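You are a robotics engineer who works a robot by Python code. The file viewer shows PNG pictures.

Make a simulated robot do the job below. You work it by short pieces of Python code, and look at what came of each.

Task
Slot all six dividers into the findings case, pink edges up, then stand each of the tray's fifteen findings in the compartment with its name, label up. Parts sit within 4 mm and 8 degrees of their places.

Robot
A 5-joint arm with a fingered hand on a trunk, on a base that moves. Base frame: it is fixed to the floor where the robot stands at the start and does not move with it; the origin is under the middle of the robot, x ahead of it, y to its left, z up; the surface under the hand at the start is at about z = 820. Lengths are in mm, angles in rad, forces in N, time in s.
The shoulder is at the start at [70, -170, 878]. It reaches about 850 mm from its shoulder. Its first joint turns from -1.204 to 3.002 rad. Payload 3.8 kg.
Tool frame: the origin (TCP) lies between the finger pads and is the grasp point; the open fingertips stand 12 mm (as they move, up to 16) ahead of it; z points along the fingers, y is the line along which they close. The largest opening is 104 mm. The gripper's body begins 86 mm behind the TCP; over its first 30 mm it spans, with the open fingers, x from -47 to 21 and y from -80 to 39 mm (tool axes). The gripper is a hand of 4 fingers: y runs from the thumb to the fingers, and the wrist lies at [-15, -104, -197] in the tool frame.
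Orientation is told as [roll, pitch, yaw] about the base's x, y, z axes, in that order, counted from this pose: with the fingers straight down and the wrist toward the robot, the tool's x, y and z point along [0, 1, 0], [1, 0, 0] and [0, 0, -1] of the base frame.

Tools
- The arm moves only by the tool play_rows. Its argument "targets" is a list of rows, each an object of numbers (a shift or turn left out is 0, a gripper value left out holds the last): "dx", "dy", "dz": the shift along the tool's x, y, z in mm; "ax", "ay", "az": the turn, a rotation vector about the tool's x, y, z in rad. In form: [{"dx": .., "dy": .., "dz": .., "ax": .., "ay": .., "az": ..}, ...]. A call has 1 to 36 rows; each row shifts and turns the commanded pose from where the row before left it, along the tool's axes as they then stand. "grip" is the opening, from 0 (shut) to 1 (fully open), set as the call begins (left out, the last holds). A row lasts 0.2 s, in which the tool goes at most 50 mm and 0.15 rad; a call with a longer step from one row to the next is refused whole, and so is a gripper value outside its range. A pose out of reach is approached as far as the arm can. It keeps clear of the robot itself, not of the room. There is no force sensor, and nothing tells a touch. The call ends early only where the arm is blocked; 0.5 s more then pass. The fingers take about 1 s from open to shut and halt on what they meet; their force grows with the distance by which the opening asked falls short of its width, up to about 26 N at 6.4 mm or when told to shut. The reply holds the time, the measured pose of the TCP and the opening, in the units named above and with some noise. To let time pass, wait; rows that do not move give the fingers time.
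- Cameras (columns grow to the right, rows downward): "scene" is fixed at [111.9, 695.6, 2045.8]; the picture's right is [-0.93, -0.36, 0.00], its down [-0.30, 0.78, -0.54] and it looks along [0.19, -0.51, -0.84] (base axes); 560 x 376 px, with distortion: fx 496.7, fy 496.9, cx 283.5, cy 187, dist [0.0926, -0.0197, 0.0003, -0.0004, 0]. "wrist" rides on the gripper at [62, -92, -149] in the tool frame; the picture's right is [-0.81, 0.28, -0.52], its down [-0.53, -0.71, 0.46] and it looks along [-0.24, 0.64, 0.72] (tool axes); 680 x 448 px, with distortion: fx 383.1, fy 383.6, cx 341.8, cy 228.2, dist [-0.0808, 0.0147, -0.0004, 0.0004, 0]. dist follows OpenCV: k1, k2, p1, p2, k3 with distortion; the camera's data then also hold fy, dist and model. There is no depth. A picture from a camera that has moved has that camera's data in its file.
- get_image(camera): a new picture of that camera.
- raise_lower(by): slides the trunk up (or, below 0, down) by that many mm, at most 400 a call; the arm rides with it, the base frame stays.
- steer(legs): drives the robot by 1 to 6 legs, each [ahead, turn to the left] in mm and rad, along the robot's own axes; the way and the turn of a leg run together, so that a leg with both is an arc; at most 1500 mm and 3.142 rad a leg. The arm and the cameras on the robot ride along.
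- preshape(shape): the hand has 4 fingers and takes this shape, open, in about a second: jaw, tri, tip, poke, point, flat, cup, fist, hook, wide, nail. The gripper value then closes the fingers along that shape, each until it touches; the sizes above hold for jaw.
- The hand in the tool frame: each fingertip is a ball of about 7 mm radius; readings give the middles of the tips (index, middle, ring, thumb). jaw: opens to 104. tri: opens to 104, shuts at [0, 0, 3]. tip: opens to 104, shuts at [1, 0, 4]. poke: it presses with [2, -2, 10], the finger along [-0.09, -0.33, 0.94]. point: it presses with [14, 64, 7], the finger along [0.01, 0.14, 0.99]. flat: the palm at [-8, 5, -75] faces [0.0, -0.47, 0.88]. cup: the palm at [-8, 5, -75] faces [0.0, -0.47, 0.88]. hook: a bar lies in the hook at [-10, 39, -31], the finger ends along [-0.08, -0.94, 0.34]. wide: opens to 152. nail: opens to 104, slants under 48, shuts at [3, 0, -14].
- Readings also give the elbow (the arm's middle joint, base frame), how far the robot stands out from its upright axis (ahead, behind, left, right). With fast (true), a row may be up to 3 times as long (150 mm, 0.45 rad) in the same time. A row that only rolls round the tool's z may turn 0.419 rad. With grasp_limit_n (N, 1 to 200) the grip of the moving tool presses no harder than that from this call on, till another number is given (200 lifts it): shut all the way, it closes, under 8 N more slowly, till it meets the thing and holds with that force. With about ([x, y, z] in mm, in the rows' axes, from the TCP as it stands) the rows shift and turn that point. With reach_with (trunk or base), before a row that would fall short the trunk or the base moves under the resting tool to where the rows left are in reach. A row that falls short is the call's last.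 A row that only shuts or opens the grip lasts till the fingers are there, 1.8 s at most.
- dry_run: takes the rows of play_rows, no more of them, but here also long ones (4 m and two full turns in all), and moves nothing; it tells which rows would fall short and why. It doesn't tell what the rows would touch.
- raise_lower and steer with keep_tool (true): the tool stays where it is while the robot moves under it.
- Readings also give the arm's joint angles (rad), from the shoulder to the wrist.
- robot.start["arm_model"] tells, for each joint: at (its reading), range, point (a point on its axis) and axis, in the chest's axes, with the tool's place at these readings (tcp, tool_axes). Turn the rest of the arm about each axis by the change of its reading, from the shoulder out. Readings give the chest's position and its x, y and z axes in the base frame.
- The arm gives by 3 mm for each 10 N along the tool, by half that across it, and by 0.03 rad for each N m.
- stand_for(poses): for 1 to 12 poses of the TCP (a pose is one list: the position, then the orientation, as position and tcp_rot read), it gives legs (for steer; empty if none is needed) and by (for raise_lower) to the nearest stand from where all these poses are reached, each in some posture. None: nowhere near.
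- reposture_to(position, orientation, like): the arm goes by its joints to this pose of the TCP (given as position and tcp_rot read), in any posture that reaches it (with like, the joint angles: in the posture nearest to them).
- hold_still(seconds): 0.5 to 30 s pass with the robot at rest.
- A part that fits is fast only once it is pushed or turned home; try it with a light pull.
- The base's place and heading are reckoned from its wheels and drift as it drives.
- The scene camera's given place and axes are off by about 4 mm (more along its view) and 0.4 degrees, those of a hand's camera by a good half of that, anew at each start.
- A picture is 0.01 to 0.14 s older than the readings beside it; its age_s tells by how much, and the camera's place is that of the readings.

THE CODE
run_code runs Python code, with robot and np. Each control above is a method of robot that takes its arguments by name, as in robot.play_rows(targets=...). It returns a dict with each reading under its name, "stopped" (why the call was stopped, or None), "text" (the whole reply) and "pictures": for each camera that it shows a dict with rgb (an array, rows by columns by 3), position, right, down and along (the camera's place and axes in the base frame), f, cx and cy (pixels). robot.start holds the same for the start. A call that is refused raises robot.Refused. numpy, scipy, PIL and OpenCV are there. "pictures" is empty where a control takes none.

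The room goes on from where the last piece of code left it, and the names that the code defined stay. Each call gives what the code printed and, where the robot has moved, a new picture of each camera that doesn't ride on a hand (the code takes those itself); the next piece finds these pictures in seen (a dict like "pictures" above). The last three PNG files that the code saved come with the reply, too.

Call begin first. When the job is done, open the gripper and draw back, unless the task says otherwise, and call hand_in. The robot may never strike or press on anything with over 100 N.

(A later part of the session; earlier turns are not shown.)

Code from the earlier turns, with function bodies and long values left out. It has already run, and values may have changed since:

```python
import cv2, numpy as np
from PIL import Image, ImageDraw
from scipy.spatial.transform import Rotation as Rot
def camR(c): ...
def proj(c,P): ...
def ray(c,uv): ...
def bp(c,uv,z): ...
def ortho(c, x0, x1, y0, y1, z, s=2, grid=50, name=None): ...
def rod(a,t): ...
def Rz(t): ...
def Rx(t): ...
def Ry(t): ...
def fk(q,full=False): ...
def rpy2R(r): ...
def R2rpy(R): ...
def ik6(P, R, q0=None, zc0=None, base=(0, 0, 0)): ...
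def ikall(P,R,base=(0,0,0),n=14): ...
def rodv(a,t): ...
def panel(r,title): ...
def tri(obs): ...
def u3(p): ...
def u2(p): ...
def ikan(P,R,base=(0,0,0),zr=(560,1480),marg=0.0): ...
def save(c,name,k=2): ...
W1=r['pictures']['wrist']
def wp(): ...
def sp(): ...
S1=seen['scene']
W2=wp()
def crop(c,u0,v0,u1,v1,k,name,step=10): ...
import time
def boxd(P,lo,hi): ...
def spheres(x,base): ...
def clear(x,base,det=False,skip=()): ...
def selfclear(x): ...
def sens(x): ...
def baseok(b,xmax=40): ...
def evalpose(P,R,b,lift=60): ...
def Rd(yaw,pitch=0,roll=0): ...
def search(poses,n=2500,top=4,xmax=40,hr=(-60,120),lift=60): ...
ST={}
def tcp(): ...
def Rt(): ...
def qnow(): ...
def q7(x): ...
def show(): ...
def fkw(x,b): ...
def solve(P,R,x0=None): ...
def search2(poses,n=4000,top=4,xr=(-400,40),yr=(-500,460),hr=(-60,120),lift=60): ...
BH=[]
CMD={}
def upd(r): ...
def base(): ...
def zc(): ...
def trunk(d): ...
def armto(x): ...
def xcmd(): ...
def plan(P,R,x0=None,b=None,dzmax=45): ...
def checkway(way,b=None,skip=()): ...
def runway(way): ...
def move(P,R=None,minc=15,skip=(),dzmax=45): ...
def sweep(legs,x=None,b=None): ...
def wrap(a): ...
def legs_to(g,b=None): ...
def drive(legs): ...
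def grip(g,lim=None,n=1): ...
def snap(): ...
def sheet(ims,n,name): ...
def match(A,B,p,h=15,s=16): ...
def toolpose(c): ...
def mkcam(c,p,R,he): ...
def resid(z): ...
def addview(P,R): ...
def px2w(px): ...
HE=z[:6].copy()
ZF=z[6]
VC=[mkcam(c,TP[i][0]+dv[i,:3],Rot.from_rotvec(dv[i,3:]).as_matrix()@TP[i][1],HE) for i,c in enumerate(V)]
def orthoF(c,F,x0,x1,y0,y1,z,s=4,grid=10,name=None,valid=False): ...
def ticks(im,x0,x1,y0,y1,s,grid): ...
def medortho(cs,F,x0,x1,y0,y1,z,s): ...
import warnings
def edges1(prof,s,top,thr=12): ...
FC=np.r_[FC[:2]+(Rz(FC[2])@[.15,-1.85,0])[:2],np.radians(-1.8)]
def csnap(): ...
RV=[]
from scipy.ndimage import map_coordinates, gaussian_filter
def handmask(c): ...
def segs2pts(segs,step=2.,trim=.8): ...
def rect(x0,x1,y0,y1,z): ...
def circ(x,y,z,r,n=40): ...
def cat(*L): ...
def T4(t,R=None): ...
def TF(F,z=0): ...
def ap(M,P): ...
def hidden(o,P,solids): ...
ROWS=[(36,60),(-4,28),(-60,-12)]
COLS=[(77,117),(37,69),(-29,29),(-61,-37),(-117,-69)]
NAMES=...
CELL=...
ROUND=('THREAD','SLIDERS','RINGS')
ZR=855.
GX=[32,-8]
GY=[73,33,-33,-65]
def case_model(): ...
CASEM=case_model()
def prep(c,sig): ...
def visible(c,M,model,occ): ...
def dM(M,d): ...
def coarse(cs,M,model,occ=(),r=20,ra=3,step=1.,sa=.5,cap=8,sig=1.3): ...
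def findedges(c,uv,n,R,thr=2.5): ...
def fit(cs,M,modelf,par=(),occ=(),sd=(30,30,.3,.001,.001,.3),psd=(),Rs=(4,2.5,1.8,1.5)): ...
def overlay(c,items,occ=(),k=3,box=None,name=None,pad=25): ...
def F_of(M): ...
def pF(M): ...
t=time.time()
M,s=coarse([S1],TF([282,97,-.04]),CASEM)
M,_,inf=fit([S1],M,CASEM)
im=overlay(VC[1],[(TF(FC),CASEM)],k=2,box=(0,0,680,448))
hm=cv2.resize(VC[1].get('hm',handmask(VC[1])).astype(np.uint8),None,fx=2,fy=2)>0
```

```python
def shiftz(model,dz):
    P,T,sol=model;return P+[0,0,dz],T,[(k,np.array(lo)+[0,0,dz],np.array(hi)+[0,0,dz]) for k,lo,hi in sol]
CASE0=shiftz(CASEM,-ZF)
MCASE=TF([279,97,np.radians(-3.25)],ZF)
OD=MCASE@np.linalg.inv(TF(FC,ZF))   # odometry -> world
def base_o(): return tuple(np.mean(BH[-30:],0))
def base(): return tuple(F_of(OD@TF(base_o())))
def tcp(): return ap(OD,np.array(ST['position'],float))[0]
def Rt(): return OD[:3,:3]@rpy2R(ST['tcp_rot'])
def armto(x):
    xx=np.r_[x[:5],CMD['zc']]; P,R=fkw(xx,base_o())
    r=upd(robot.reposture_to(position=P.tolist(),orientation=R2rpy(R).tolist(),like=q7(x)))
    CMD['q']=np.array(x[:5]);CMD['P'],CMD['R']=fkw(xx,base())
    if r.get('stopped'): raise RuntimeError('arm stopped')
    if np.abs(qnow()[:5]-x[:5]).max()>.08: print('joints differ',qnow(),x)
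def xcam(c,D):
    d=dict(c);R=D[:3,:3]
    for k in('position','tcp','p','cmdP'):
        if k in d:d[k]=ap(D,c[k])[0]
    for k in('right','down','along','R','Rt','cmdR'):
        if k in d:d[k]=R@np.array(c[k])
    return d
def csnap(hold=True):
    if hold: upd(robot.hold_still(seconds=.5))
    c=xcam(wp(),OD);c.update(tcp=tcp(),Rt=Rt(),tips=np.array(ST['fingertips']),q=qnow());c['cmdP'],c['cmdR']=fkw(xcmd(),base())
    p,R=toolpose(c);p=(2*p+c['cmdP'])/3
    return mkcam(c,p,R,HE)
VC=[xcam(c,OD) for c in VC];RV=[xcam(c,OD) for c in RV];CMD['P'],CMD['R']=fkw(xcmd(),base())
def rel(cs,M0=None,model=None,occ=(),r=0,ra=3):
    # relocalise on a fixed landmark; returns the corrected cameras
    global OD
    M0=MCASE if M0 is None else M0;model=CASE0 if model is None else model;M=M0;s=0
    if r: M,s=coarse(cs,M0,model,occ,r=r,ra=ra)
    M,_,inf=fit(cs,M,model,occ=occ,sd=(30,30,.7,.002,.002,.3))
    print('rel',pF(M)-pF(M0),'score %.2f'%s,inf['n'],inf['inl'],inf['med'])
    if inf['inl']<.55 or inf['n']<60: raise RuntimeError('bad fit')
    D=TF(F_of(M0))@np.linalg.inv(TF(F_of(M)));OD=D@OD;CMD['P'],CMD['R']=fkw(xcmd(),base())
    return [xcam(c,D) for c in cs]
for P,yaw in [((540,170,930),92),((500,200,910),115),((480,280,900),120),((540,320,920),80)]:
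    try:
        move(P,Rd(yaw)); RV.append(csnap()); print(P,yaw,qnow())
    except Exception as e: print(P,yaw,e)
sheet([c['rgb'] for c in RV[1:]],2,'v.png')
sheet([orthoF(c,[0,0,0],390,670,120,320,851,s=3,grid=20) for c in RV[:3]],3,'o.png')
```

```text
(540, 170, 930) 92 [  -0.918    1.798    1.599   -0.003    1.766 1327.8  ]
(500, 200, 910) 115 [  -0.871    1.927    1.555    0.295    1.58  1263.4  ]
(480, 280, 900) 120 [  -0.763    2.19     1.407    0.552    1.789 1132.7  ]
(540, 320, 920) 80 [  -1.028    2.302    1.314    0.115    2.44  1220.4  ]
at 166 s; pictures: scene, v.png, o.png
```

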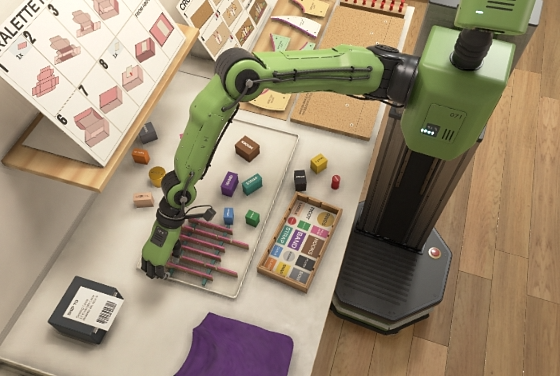

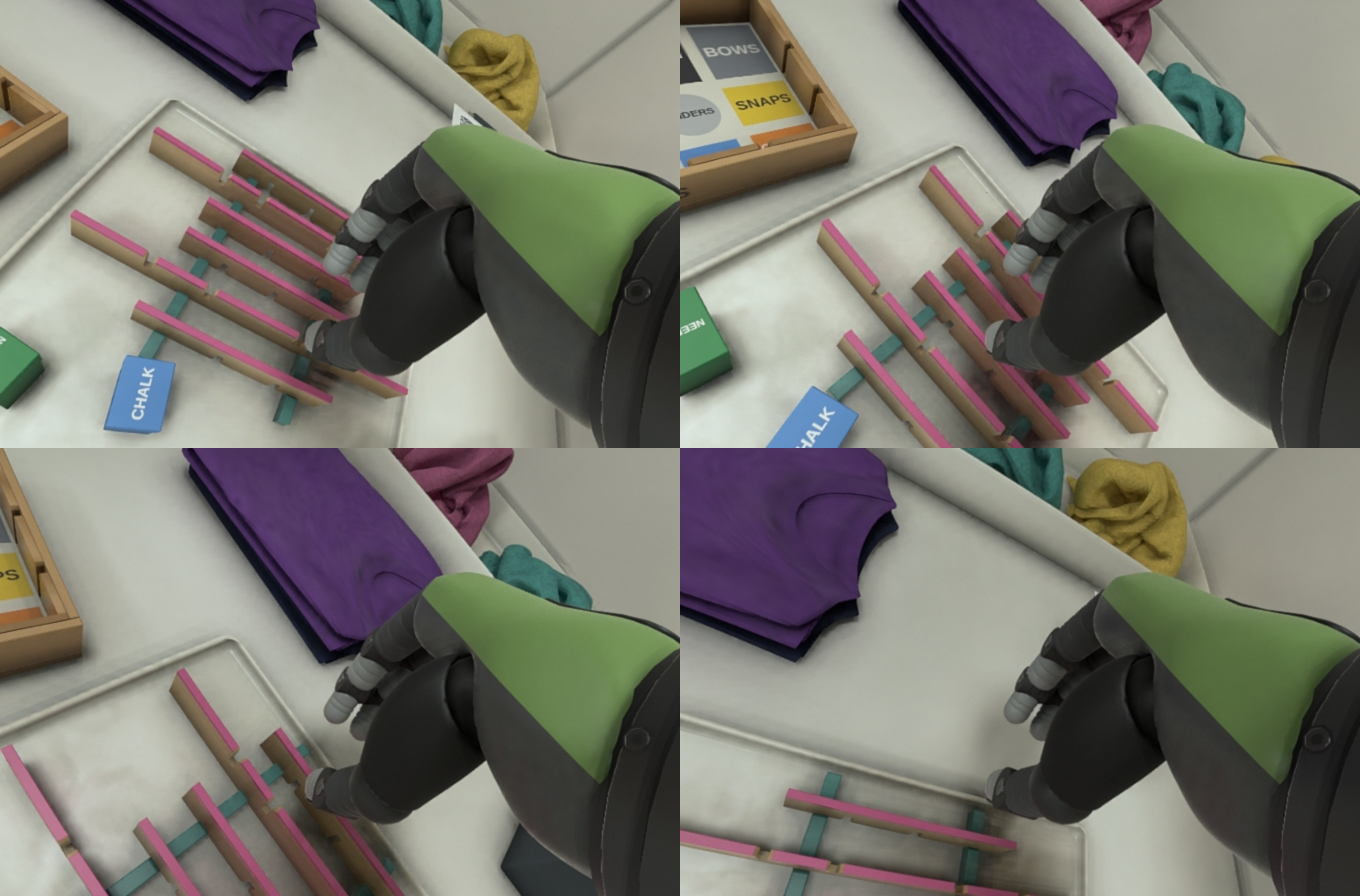

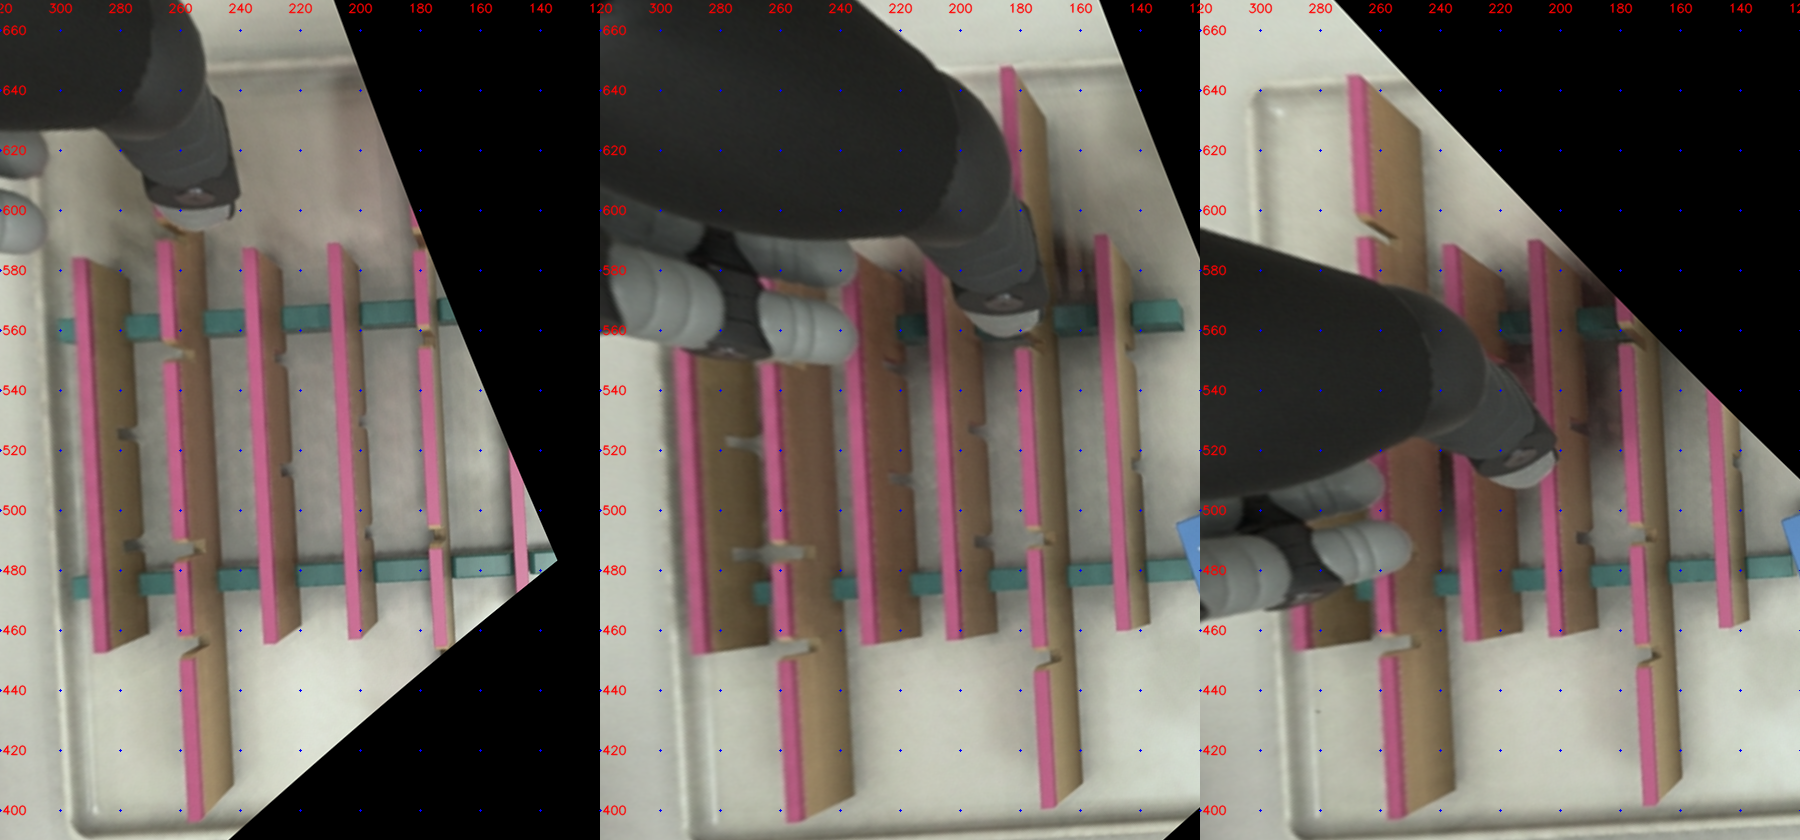

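```python
def visible(c,M,model,occ):
    P,T,sol=model[:3];Pw=ap(M,P);uv=proj(c,Pw);H,W=c['rgb'].shape[:2]
    ok=(uv[:,0]>3)&(uv[:,0]<W-4)&(uv[:,1]>3)&(uv[:,1]<H-4)
    if 'hm' not in c: c['hm']=handmask(c)
    ok[ok]=~c['hm'][uv[ok,1].round().astype(int),uv[ok,0].round().astype(int)]
    ok&=~hidden(np.array(c['position']),Pw,[(M,*s) for s in sol]+list(occ))
    if len(model)>3: ok&=((model[3]@M[:3,:3].T)*(c['position']-Pw)).sum(1)<=0
    t=proj(c,Pw+.1*T@M[:3,:3].T)-uv;t/=np.linalg.norm(t,axis=1,keepdims=True)+1e-12
    return ok,uv,np.c_[-t[:,1],t[:,0]]
def lin(a,b,n,N=(0,0,0),trim=.12):
    a=np.array(a,float);b=np.array(b,float);L=np.linalg.norm(b-a);tr=min(trim,1.2/L) if L>6 else .3
    t=np.linspace(tr,1-tr,n);return a+np.outer(t,b-a),np.tile((b-a)/L,(n,1)),np.tile(N,(n,1))
def cat3(L): return tuple(np.vstack([l[i] for l in L]) for i in range(3))
def divmodel(kind,par):
    # local x along the divider (case +y for long, case +x for short), origin top centre
    L,t,h,b=par;L/=2;t/=2;E=[];sl=GY if kind=='L' else GX
    br=[L]+[g+s for g in sl for s in(4,-4)]+[-L];nb=[124 if kind=='L' else 66]+br[1:-1]+[-124 if kind=='L' else -66]
    parts=[(br[i],br[i+1],int(abs(nb[i]-nb[i+1])/2)) for i in range(0,len(br),2)];whole=[(L,-L,100 if kind=='L' else 60)]
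    for s in(1,-1):
        for a,e,n in (parts if kind=='L' else whole):
            E+=[lin((a,s*t,0),(e,s*t,0),n,(0,s,0)),lin((a,s*t,-b),(e,s*t,-b),n,(0,-s,0))]
        for a,e,n in (whole if kind=='L' else parts): E.append(lin((a,s*t,-h),(e,s*t,-h),n//2,(0,-s,0)))
        E+=[lin((s*L,-t,0),(s*L,t,0),4,(s,0,0)),lin((s*L,-t,-b),(s*L,t,-b),4,(-s,0,0))]
        for s2 in(1,-1): E.append(lin((s*L,s2*t,-3),(s*L,s2*t,-h),12))
    P,T,N=cat3(E)
    return P,T,[('box',(-L,-t,-h),(L,t,0))],N
DIV={'S1':('S',518.5,290.5,182.8),'L1':('L',521,261.5,2.8),'S2':('S',521.5,233.5,2.8),'S3':('S',523,205,182.8),'L2':('L',524.5,177.5,182.8),'S4':('S',526,149.5,2.8)}
DP={'L':[245.,4,27,1.5],'S':[131.,4,27,1.5]}
DM={k:TF([x,y,np.radians(a)],850.5) for k,(kd,x,y,a) in DIV.items()}
def docc(ex=()): return [(DM[k],*divmodel(k[0],DP[k[0]])[2][0]) for k in DM if k not in ex]
for k in DIV:
    M,par,inf=fit(RV,DM[k],lambda p:divmodel(k[0],p),DP[k[0]],occ=docc([k]),sd=(5,5,3,.02,.02,.05),psd=(3,.5,3,.5),Rs=(3,2.5,1.8,1.5))
    print(k,pF(M),np.degrees(M[:2,2]).round(2),par,inf);DM[k]=M
overlay(RV[0],[(DM[k],divmodel(k[0],DP[k[0]])) for k in DM],docc(),k=4,name='c1.png');
crop(RV[0],0,140,330,448,4,'c2.png');
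```

```text
S1 [ 517.63  288.17  854.55 -177.72] [-1.3  -1.79] [130.294   3.765  28.084   0.77 ] {'n': 612, 'inl': 0.73, 'med': 0.18, 'sd': array([0.142, 0.126, 0.219, 0.008, 0.004, 0.002, 0.236, 0.162, 0.423, 0.279])}
L1 [521.21 261.85 851.58   3.36] [0.39 0.85] [248.272   3.993  25.948   0.709] {'n': 923, 'inl': 0.82, 'med': 0.16, 'sd': array([0.16 , 0.083, 0.13 , 0.006, 0.002, 0.001, 0.267, 0.133, 0.252, 0.244])}
S2 [521.36 232.46 854.25   3.14] [-0.14 -0.06] [130.518   3.898  26.592   1.057] {'n': 501, 'inl': 0.79, 'med': 0.13, 'sd': array([0.179, 0.118, 0.288, 0.008, 0.005, 0.002, 0.265, 0.139, 0.475, 0.31 ])}
S3 [ 523.62  204.87  853.02 -176.63] [ 0.9  -0.35] [131.984   3.959  27.874   1.405] {'n': 526, 'inl': 0.75, 'med': 0.37, 'sd': array([0.177, 0.092, 0.283, 0.007, 0.004, 0.002, 0.291, 0.121, 0.522, 0.322])}
L2 [ 522.43  176.37  853.32 -177.19] [-1.13 -0.13] [243.286   4.309  25.124   1.423] {'n': 663, 'inl': 0.61, 'med': 0.43, 'sd': array([0.297, 0.073, 0.252, 0.006, 0.004, 0.001, 0.396, 0.1  , 0.428, 0.296])}
S4 [525.22 148.41 853.84   3.16] [-0.46 -0.59] [129.937   4.298  26.06    1.642] {'n': 315, 'inl': 0.69, 'med': 0.27, 'sd': array([0.358, 0.128, 0.401, 0.012, 0.01 , 0.003, 0.474, 0.096, 1.074, 0.347])}
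at 166 s; pictures: c1.png, c2.png
```

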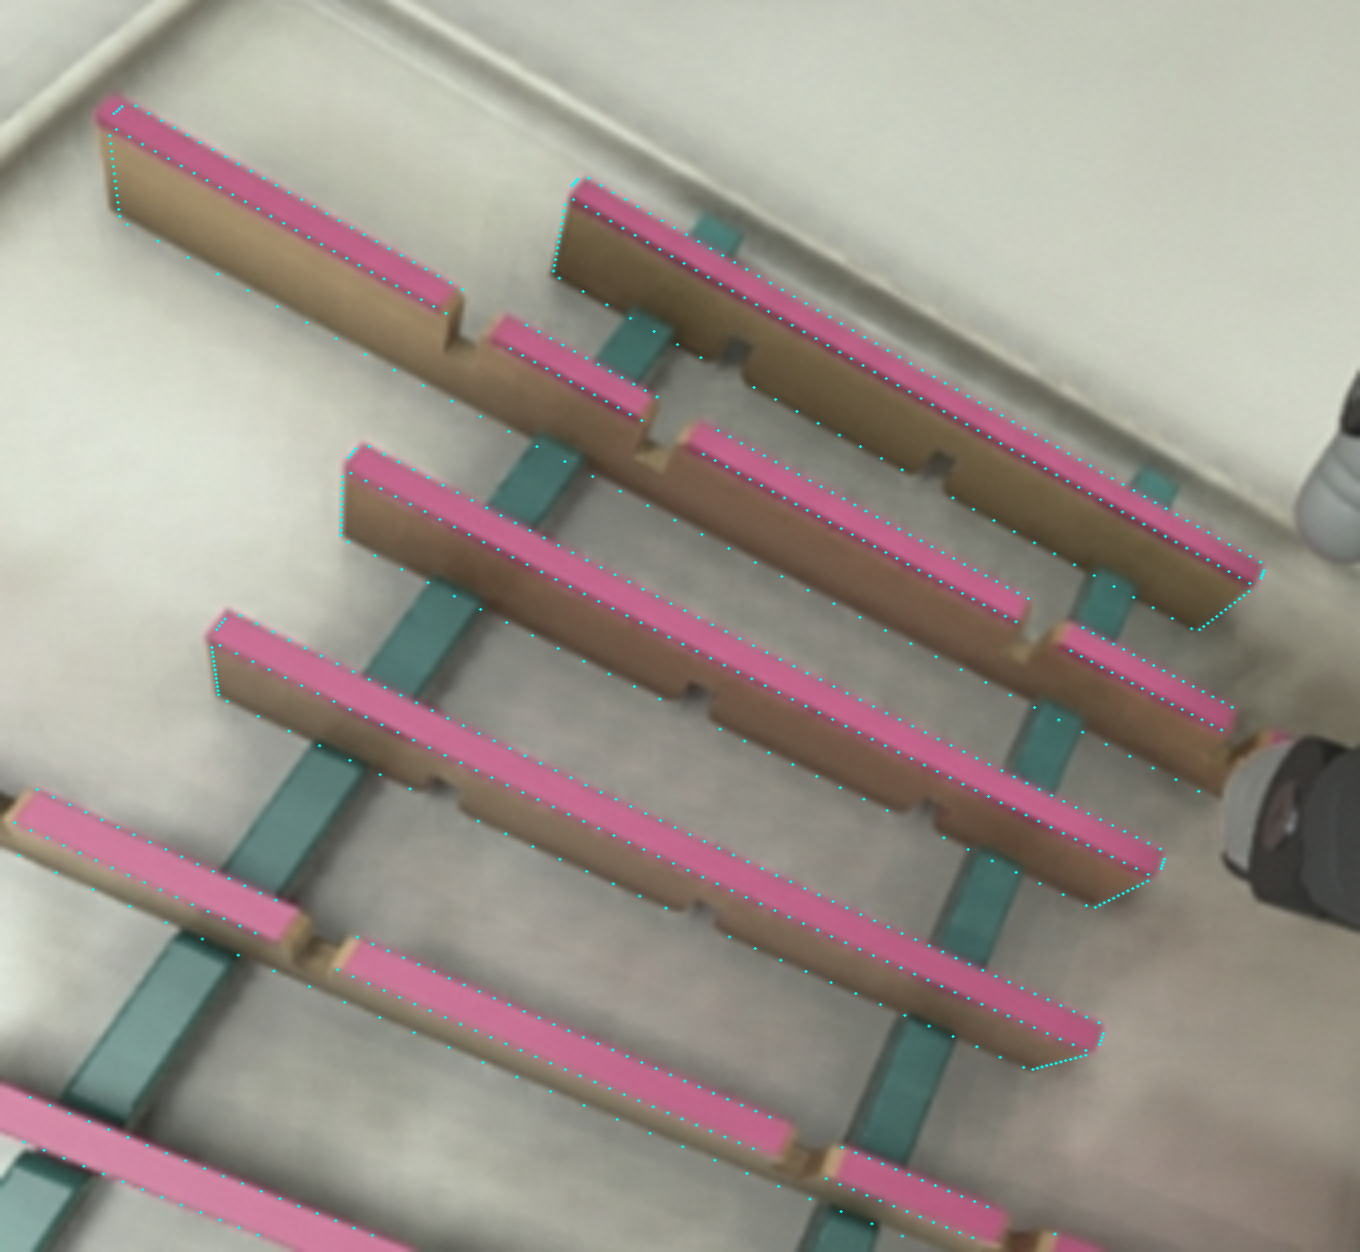

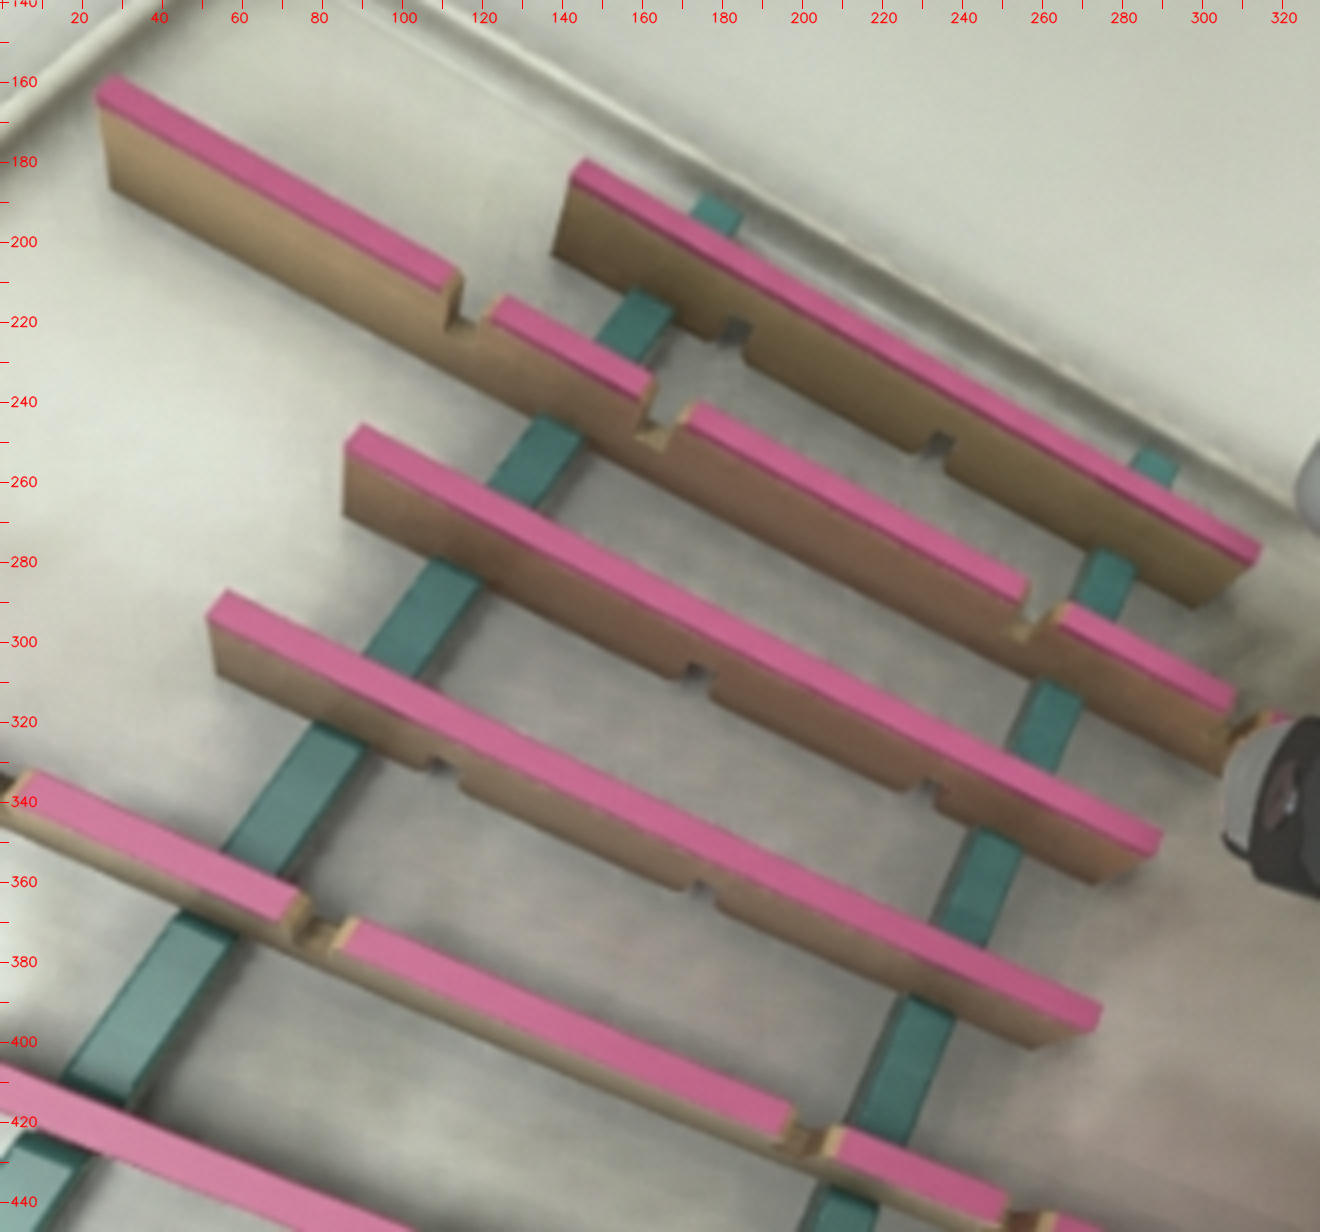

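```python
DP={'L':[244.5,4,27,1.5],'S':[130.5,4,27,1.5]}
def merge(items,M0):
    Mi=np.linalg.inv(M0);P=[];T=[];N=[]
    for M,m in items:
        A=Mi@M;P.append(ap(A,m[0]));T.append(m[1]@A[:3,:3].T);N.append((m[3] if len(m)>3 else 0*m[0])@A[:3,:3].T)
    return np.vstack(P),np.vstack(T),[],np.vstack(N)
for k in DM:
    f=F_of(DM[k]);DM[k]=TF([f[0],f[1],np.radians(3.1 if abs(f[2])<1 else 183.1)],854)
DM['L2'][0,3]=524.5
MR=TF([522,220,0],854)
for it in range(3):
    rack=merge([(DM[k],divmodel(k[0],DP[k[0]])) for k in DM],MR);RV2=[]
    for c in RV:
        M,_,inf=fit([c],MR,rack,occ=docc(),sd=(.6,.6,.5,.002,.002,.002),Rs=(2.5,1.8,1.5));RV2.append(xcam(c,MR@np.linalg.inv(M)))
        if it==2: print(pF(M)-pF(MR),inf['inl'])
    for k in DIV:
        M,par,inf=fit(RV2,DM[k],lambda p:divmodel(k[0],p),DP[k[0]],occ=docc([k]),sd=(5,5,1,.02,.004,.05),psd=(2,.3,2,.3),Rs=(3,2,1.5))
        DM[k]=M
        if it==2: print(k,pF(M),np.degrees(M[:2,2]).round(2),par,inf['inl'],inf['med'])
overlay(RV2[1],[(DM[k],divmodel(k[0],DP[k[0]])) for k in DM],docc(),k=4,name='c1.png');
```

```text
[-0.09  0.11  0.14  0.03] 0.95
[-1.15  0.51 -0.68  0.03] 0.94
[ 0.31 -0.7   0.19 -0.11] 0.91
[ 0.11 -0.32  0.77 -0.01] 0.89
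[-0.04 -0.75  1.13  0.23] 0.78
S1 [ 518.15  288.05  854.57 -176.99] [-0.05 -0.34] [130.144   3.958  26.778   0.741] 0.92 0.15
L1 [519.68 260.4  853.99   3.  ] [-0.17  0.28] [244.459   3.966  26.183   0.707] 0.94 0.13
S2 [521.33 232.43 854.15   3.01] [-0.18  0.15] [130.477   3.861  26.481   1.159] 0.98 0.11
S3 [ 522.87  204.38  854.07 -176.96] [-0.16  0.05] [130.533   3.97   26.523   0.913] 0.98 0.13
L2 [ 524.4   176.23  853.87 -176.97] [-0.17 -0.57] [244.843   4.198  26.454   0.566] 0.89 0.17
S4 [526.34 148.36 853.45   3.06] [-0.07 -0.07] [131.101   4.131  26.163   1.405] 0.98 0.16
at 166 s; pictures: c1.png
```

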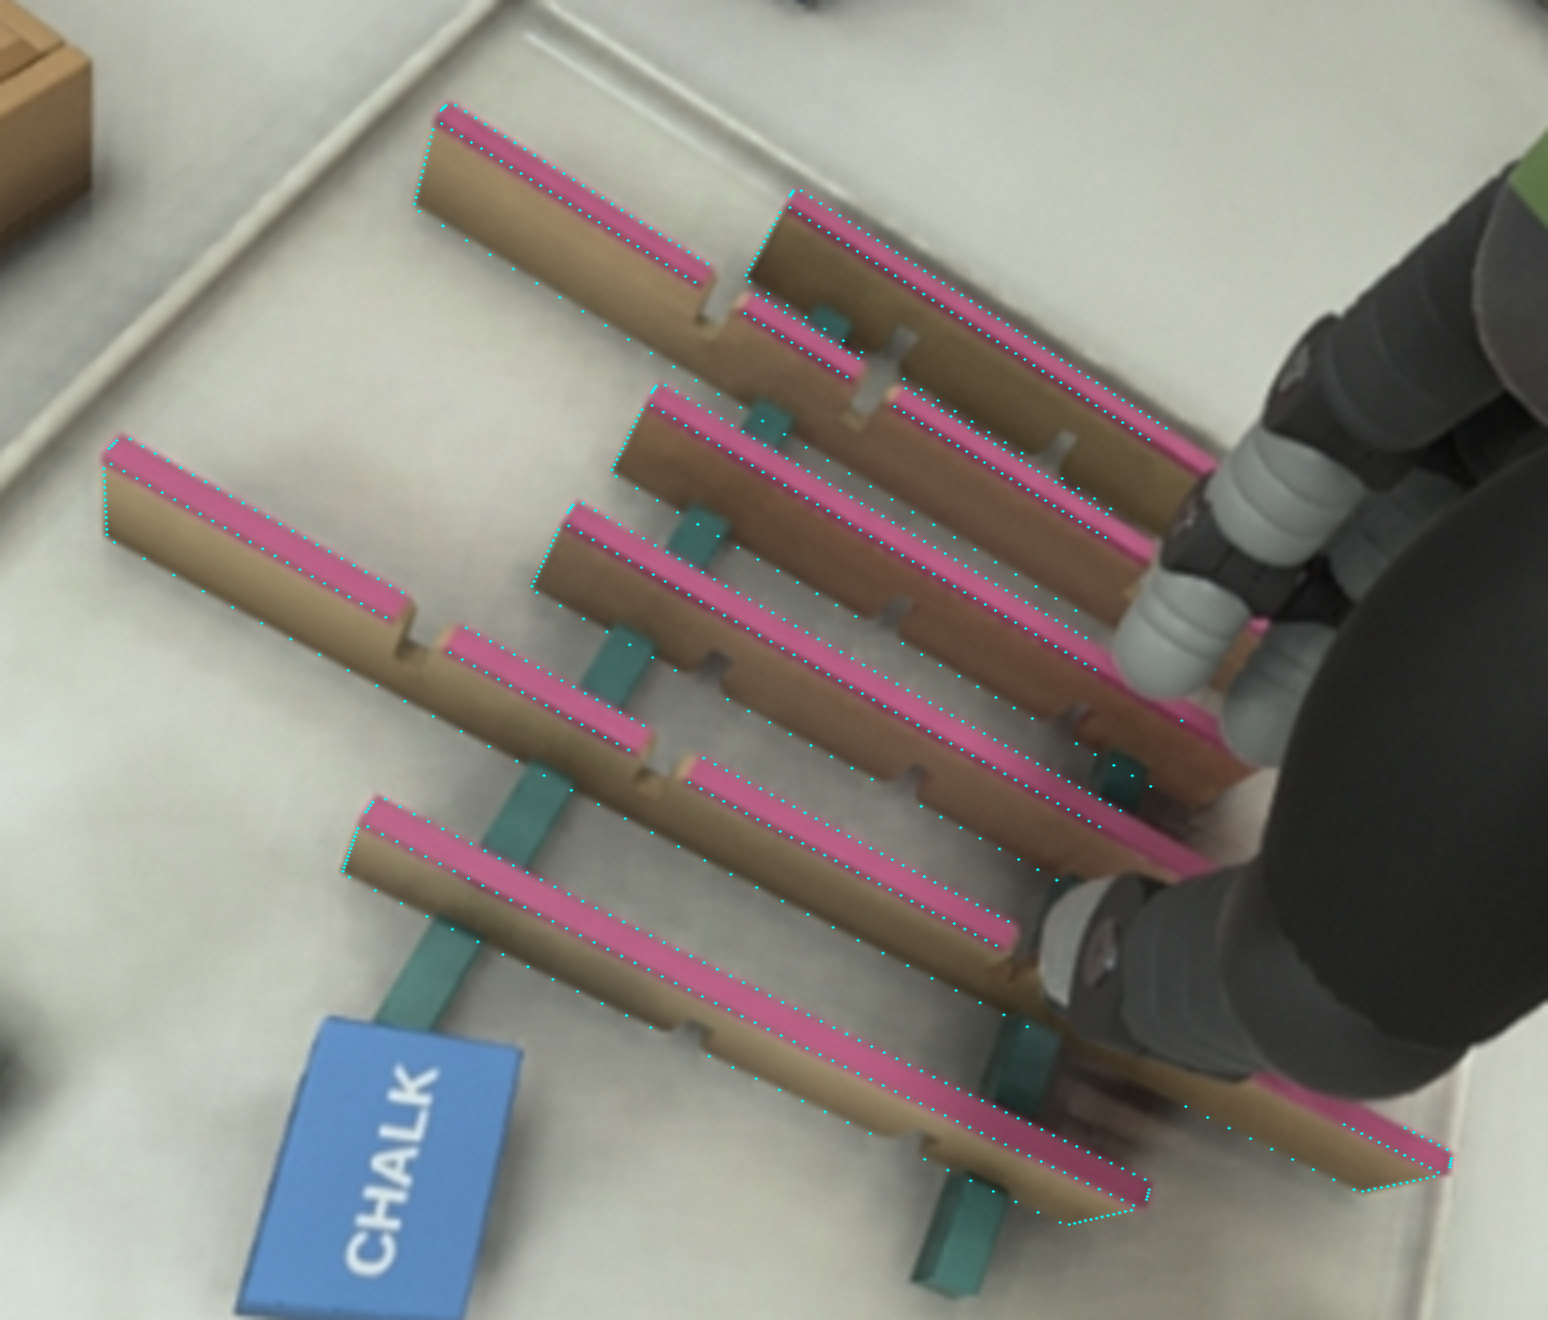

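```python
DP={'L':[244.5,4,26.4,1.0],'S':[130.4,4,26.4,1.0]}
move((520,260,910),Rd(93))
upd(robot.preshape(shape='tri'));ims=[]
def sideview(c,xp=0,s=5):
    nom=mkcam(c,np.zeros(3),np.eye(3),HE)
    Y,Z=np.meshgrid(np.arange(-60,60,1/s),np.arange(-80,20,1/s));uv=proj(nom,np.c_[np.full(Y.size,xp),Y.ravel(),Z.ravel()]).astype(np.float32)
    im=cv2.remap(c['rgb'],uv[:,0].reshape(Y.shape),uv[:,1].reshape(Y.shape),cv2.INTER_CUBIC);im=(255*(im/255.)**.65).astype(np.uint8)
    for y in range(-50,60,10):
        cv2.putText(im,str(y),((y+60)*s-10,12),0,.4,(255,0,0))
        for z in range(-70,20,10): cv2.circle(im,((y+60)*s,(z+80)*s),1,(0,0,255),-1)
    for z in range(-70,20,10): cv2.putText(im,str(z),(0,(z+80)*s+4),0,.4,(255,0,0))
    for t in c['tips']:
        if abs(t[0]-xp)<6: cv2.circle(im,(int((t[1]+60)*s),int((t[2]+80)*s)),7*s,(0,255,0),1)
    return im
for g in (.3,.24,.18):
    r=grip(g);c=csnap();print(g,ST['opening'],r['fingertips'],ST['fingertips'])
    ims+=[sideview(c,0),sideview(c,9)]
sheet(ims,2,'h.png')
```

```text
0.3 31.8 [[9.3, 21.3, 4.5], [-9.3, 21.5, 3.7], [-25.4, -7.5, -55.5], [0.5, -22.0, 3.5]] [[9.2, 23.7, 3.8], [-8.7, 23.9, 3.7], [-25.4, -7.5, -55.5], [-0.1, -23.8, 2.5]]
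0.24 25.2 [[9.4, 18.9, 3.2], [-9.6, 16.7, 3.4], [-24.7, -7.4, -56.1], [-0.7, -14.9, 2.3]] [[8.5, 20.7, 4.0], [-9.6, 19.3, 3.7], [-24.7, -7.4, -56.1], [0.9, -20.0, 2.9]]
0.18 16.8 [[9.0, 16.6, 3.7], [-9.1, 15.4, 4.0], [-25.4, -7.4, -54.8], [-0.3, -15.4, 3.2]] [[9.0, 16.6, 3.7], [-9.4, 17.2, 4.4], [-25.4, -7.4, -54.8], [0.4, -17.3, 3.3]]
at 175 s; pictures: scene, h.png
```

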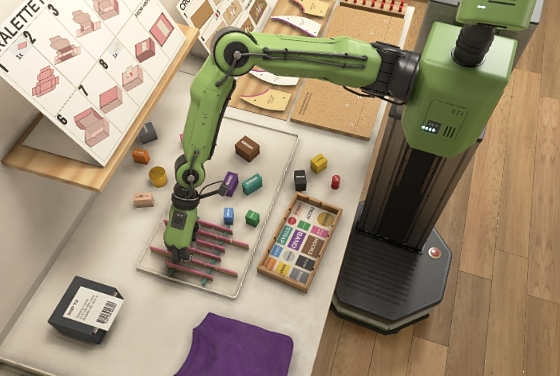

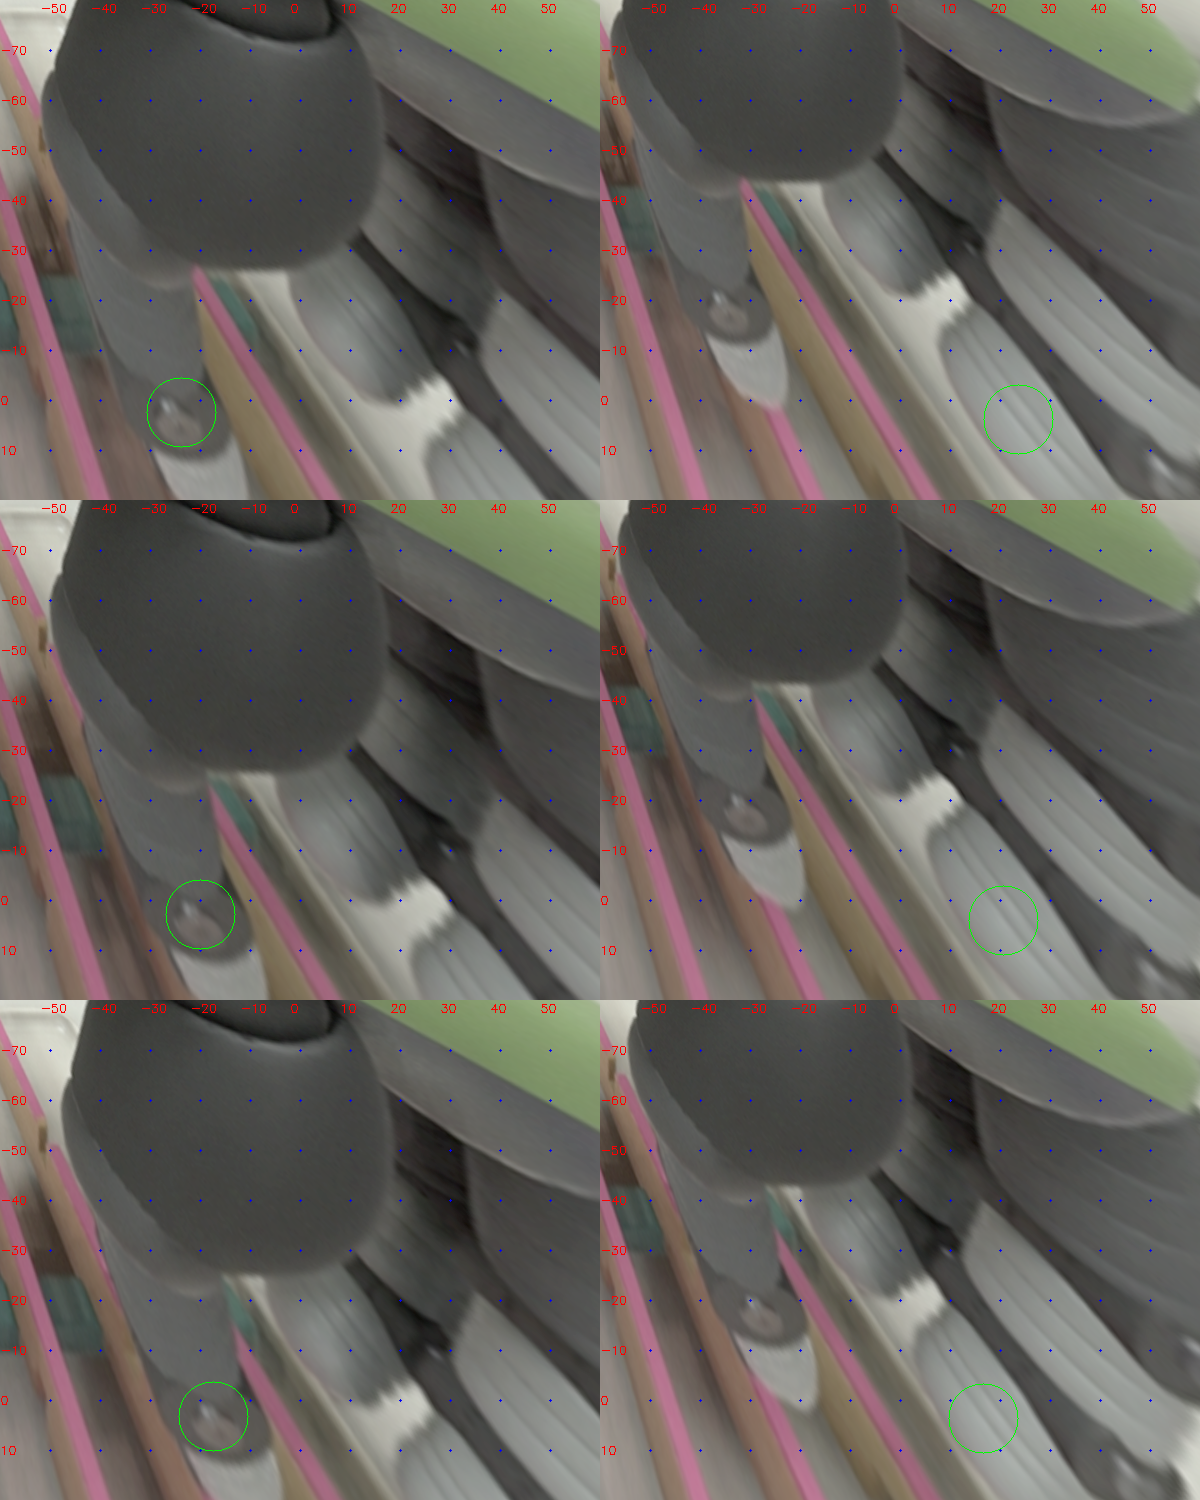

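```python
def divmodel(kind,par):
    L,t,h,b=par[:4];cg=par[4] if len(par)>4 else 3.5;L/=2;t/=2;E=[];sl=GY if kind=='L' else GX
    br=[L]+[g+s for g in sl for s in(4,-4)]+[-L];nb=[124 if kind=='L' else 66]+br[1:-1]+[-124 if kind=='L' else -66]
    parts=[(br[i],br[i+1],int(abs(nb[i]-nb[i+1])/2)) for i in range(0,len(br),2)];whole=[(L,-L,100 if kind=='L' else 60)]
    for s in(1,-1):
        for a,e,n in (parts if kind=='L' else whole):
            E+=[lin((a,s*t,0),(e,s*t,0),n,(0,s,0)),lin((a,s*t,-b),(e,s*t,-b),n,(0,-s,0))]
        for a,e,n in (whole if kind=='L' else parts): E.append(lin((a,s*t,-h),(e,s*t,-h),n//2,(0,-s,0)))
        E+=[lin((s*L,-t,0),(s*L,t,0),5,(s,0,0)),lin((s*L,-t,-b),(s*L,t,-b),5,(-s,0,0))]
        for s2 in(1,-1): E.append(lin((s*L,s2*t,-3),(s*L,s2*t,-h),14))
        if kind=='L':
            for g in sl: E.append(lin((g+s*cg,-t,0),(g+s*cg,t,0),4))
    P,T,N=cat3(E)
    return P,T,[('box',(-L,-t,-h),(L,t,0))],N
M,par,inf=fit(RV2,DM['L1'],lambda p:divmodel('L',p),DP['L']+[3.5],occ=docc(['L1']),sd=(1,1,1,.02,.004,.01),psd=(1,.3,1,.3,1),Rs=(2,1.5));print(par,inf)
DP['L']=[244.5,4,26.4,1.0,float(par[4])]
INRACK=list(DIV)
def rackmodel(): return merge([(DM[k],divmodel(k[0],DP[k[0]])) for k in INRACK],MR)
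def Mtool(c): return T4(c['p'],c['R'])
grip(.08);move((519.7,260.4,875),Rd(93));c=csnap();print(ST['opening'],ST['fingertips'])
M,_,inf=fit([c],MR,rackmodel(),occ=docc(),sd=(2,2,.5,.002,.002,.01),Rs=(3,2,1.5));print(pF(M)-pF(MR),inf)
D=M@np.linalg.inv(MR);Mr=np.linalg.inv(Mtool(c))@D@DM['L1'];print('L1 in tool',Mr)
overlay(c,[(M,rackmodel())],[(D@o[0],*o[1:]) for o in docc()],k=2,box=(0,0,680,448),name='c1.png');
```

```text
[244.498   4.035  26.081   0.515   3.894] {'n': 1026, 'inl': 0.94, 'med': 0.13, 'sd': array([0.056, 0.048, 0.097, 0.004, 0.001, 0.001, 0.164, 0.074, 0.203, 0.148, 0.059])}
7.8 [[9.6, 11.2, 4.2], [-8.5, 11.1, 3.8], [-24.7, -7.0, -56.6], [0.1, -12.0, 3.5]]
[-0.16 -0.13 -0.1   0.04] {'n': 748, 'inl': 0.92, 'med': 0.22, 'sd': array([0.04 , 0.035, 0.103, 0.001, 0.001, 0.   ])}
L1 in tool [[-1.     0.004  0.001  0.023]
 [ 0.004  1.     0.006 -0.508]
 [-0.001  0.006 -1.    21.535]
 [ 0.     0.     0.     1.   ]]
at 178 s; pictures: scene, c1.png
```

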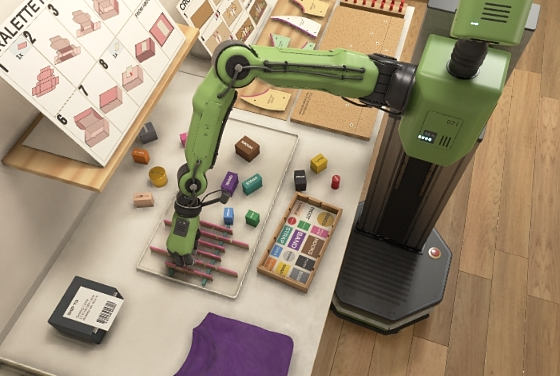

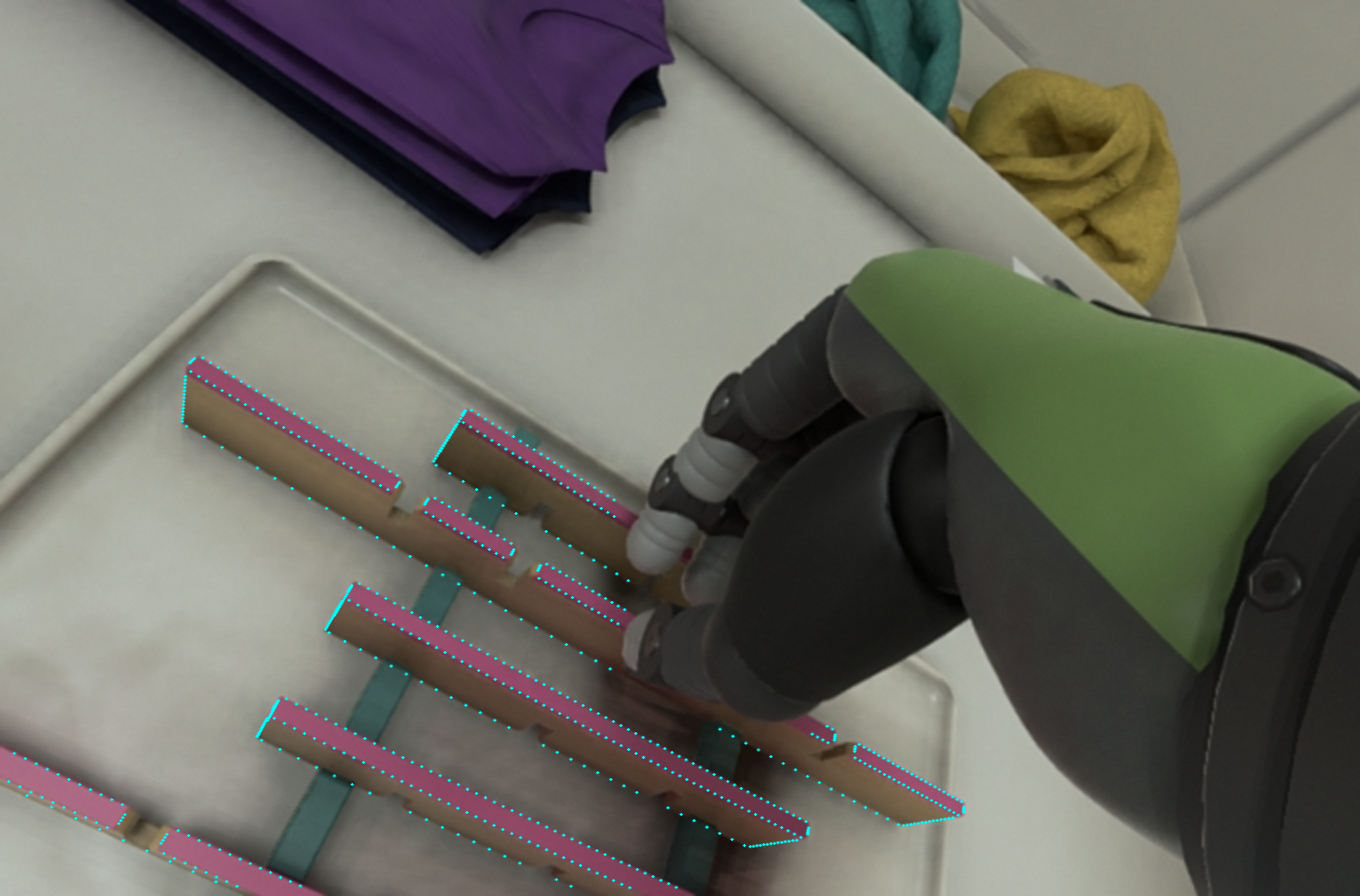

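```python
DP['L'][3]=.8;DP['S'][3]=.8
def inhand(c,k,Mt,sd=(3,2,3,.03,.03,.03),occ=()):
    M,_,inf=fit([c],Mtool(c)@Mt,divmodel(k[0],DP[k[0]]),occ=occ,sd=sd,Rs=(6,4,2.5,1.5))
    Mt=np.linalg.inv(Mtool(c))@M
    s=np.sign(Mt[0,0]);e=np.degrees(Rot.from_matrix(Mt[:3,:3]@np.diag([s,-s,-1])).as_rotvec())
    print('in hand',Mt[:3,3].round(2),'rot',e.round(2),inf['n'],inf['inl'],inf['med'],inf['sd'][:3])
    return Mt,M
trunk(-15);trunk(-9.5);c1=csnap();show()
grip(0,n=4);c2=csnap();print(ST['opening'],ST['fingertips'])
Mt=np.linalg.inv(Mtool(c2))@DM['L1'];Mt,M=inhand(c2,'L1',Mt)
trunk(6);trunk(30);c3=csnap();print(ST['opening'],ST['fingertips']);Mt,M=inhand(c3,'L1',Mt)
sheet([c1['rgb'],c2['rgb']],2,'v.png');overlay(c3,[(M,divmodel('L',DP['L']))],k=2,box=(0,0,680,448),name='c1.png');
```

```text
tcp [519.986 263.009 855.1  ] rpy [-0.5 -0.6 94.2] open 8.3 base [  34.3 -255.6   89.5] q [  -0.901    2.103    1.515    0.086    2.056 1173.4  ] t 180.1
0.8 [[11.0, 5.5, 2.7], [-9.1, 6.7, 3.2], [-25.2, -5.1, -65.9], [1.4, -7.2, 2.9]]
in hand [ 1.29 -0.3  -0.8 ] rot [ 1.95  0.3  -0.18] 250 0.92 0.15 [0.092 0.09  0.129]
0.1 [[9.1, 6.5, 3.8], [-6.6, 5.5, 3.0], [-25.3, -4.7, -66.0], [0.2, -6.9, 2.1]]
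in hand [ 0.29 -0.15 -0.27] rot [ 4.54  1.36 -1.5 ] 249 0.88 0.15 [0.089 0.097 0.139]
at 185 s; pictures: scene, v.png, c1.png
```

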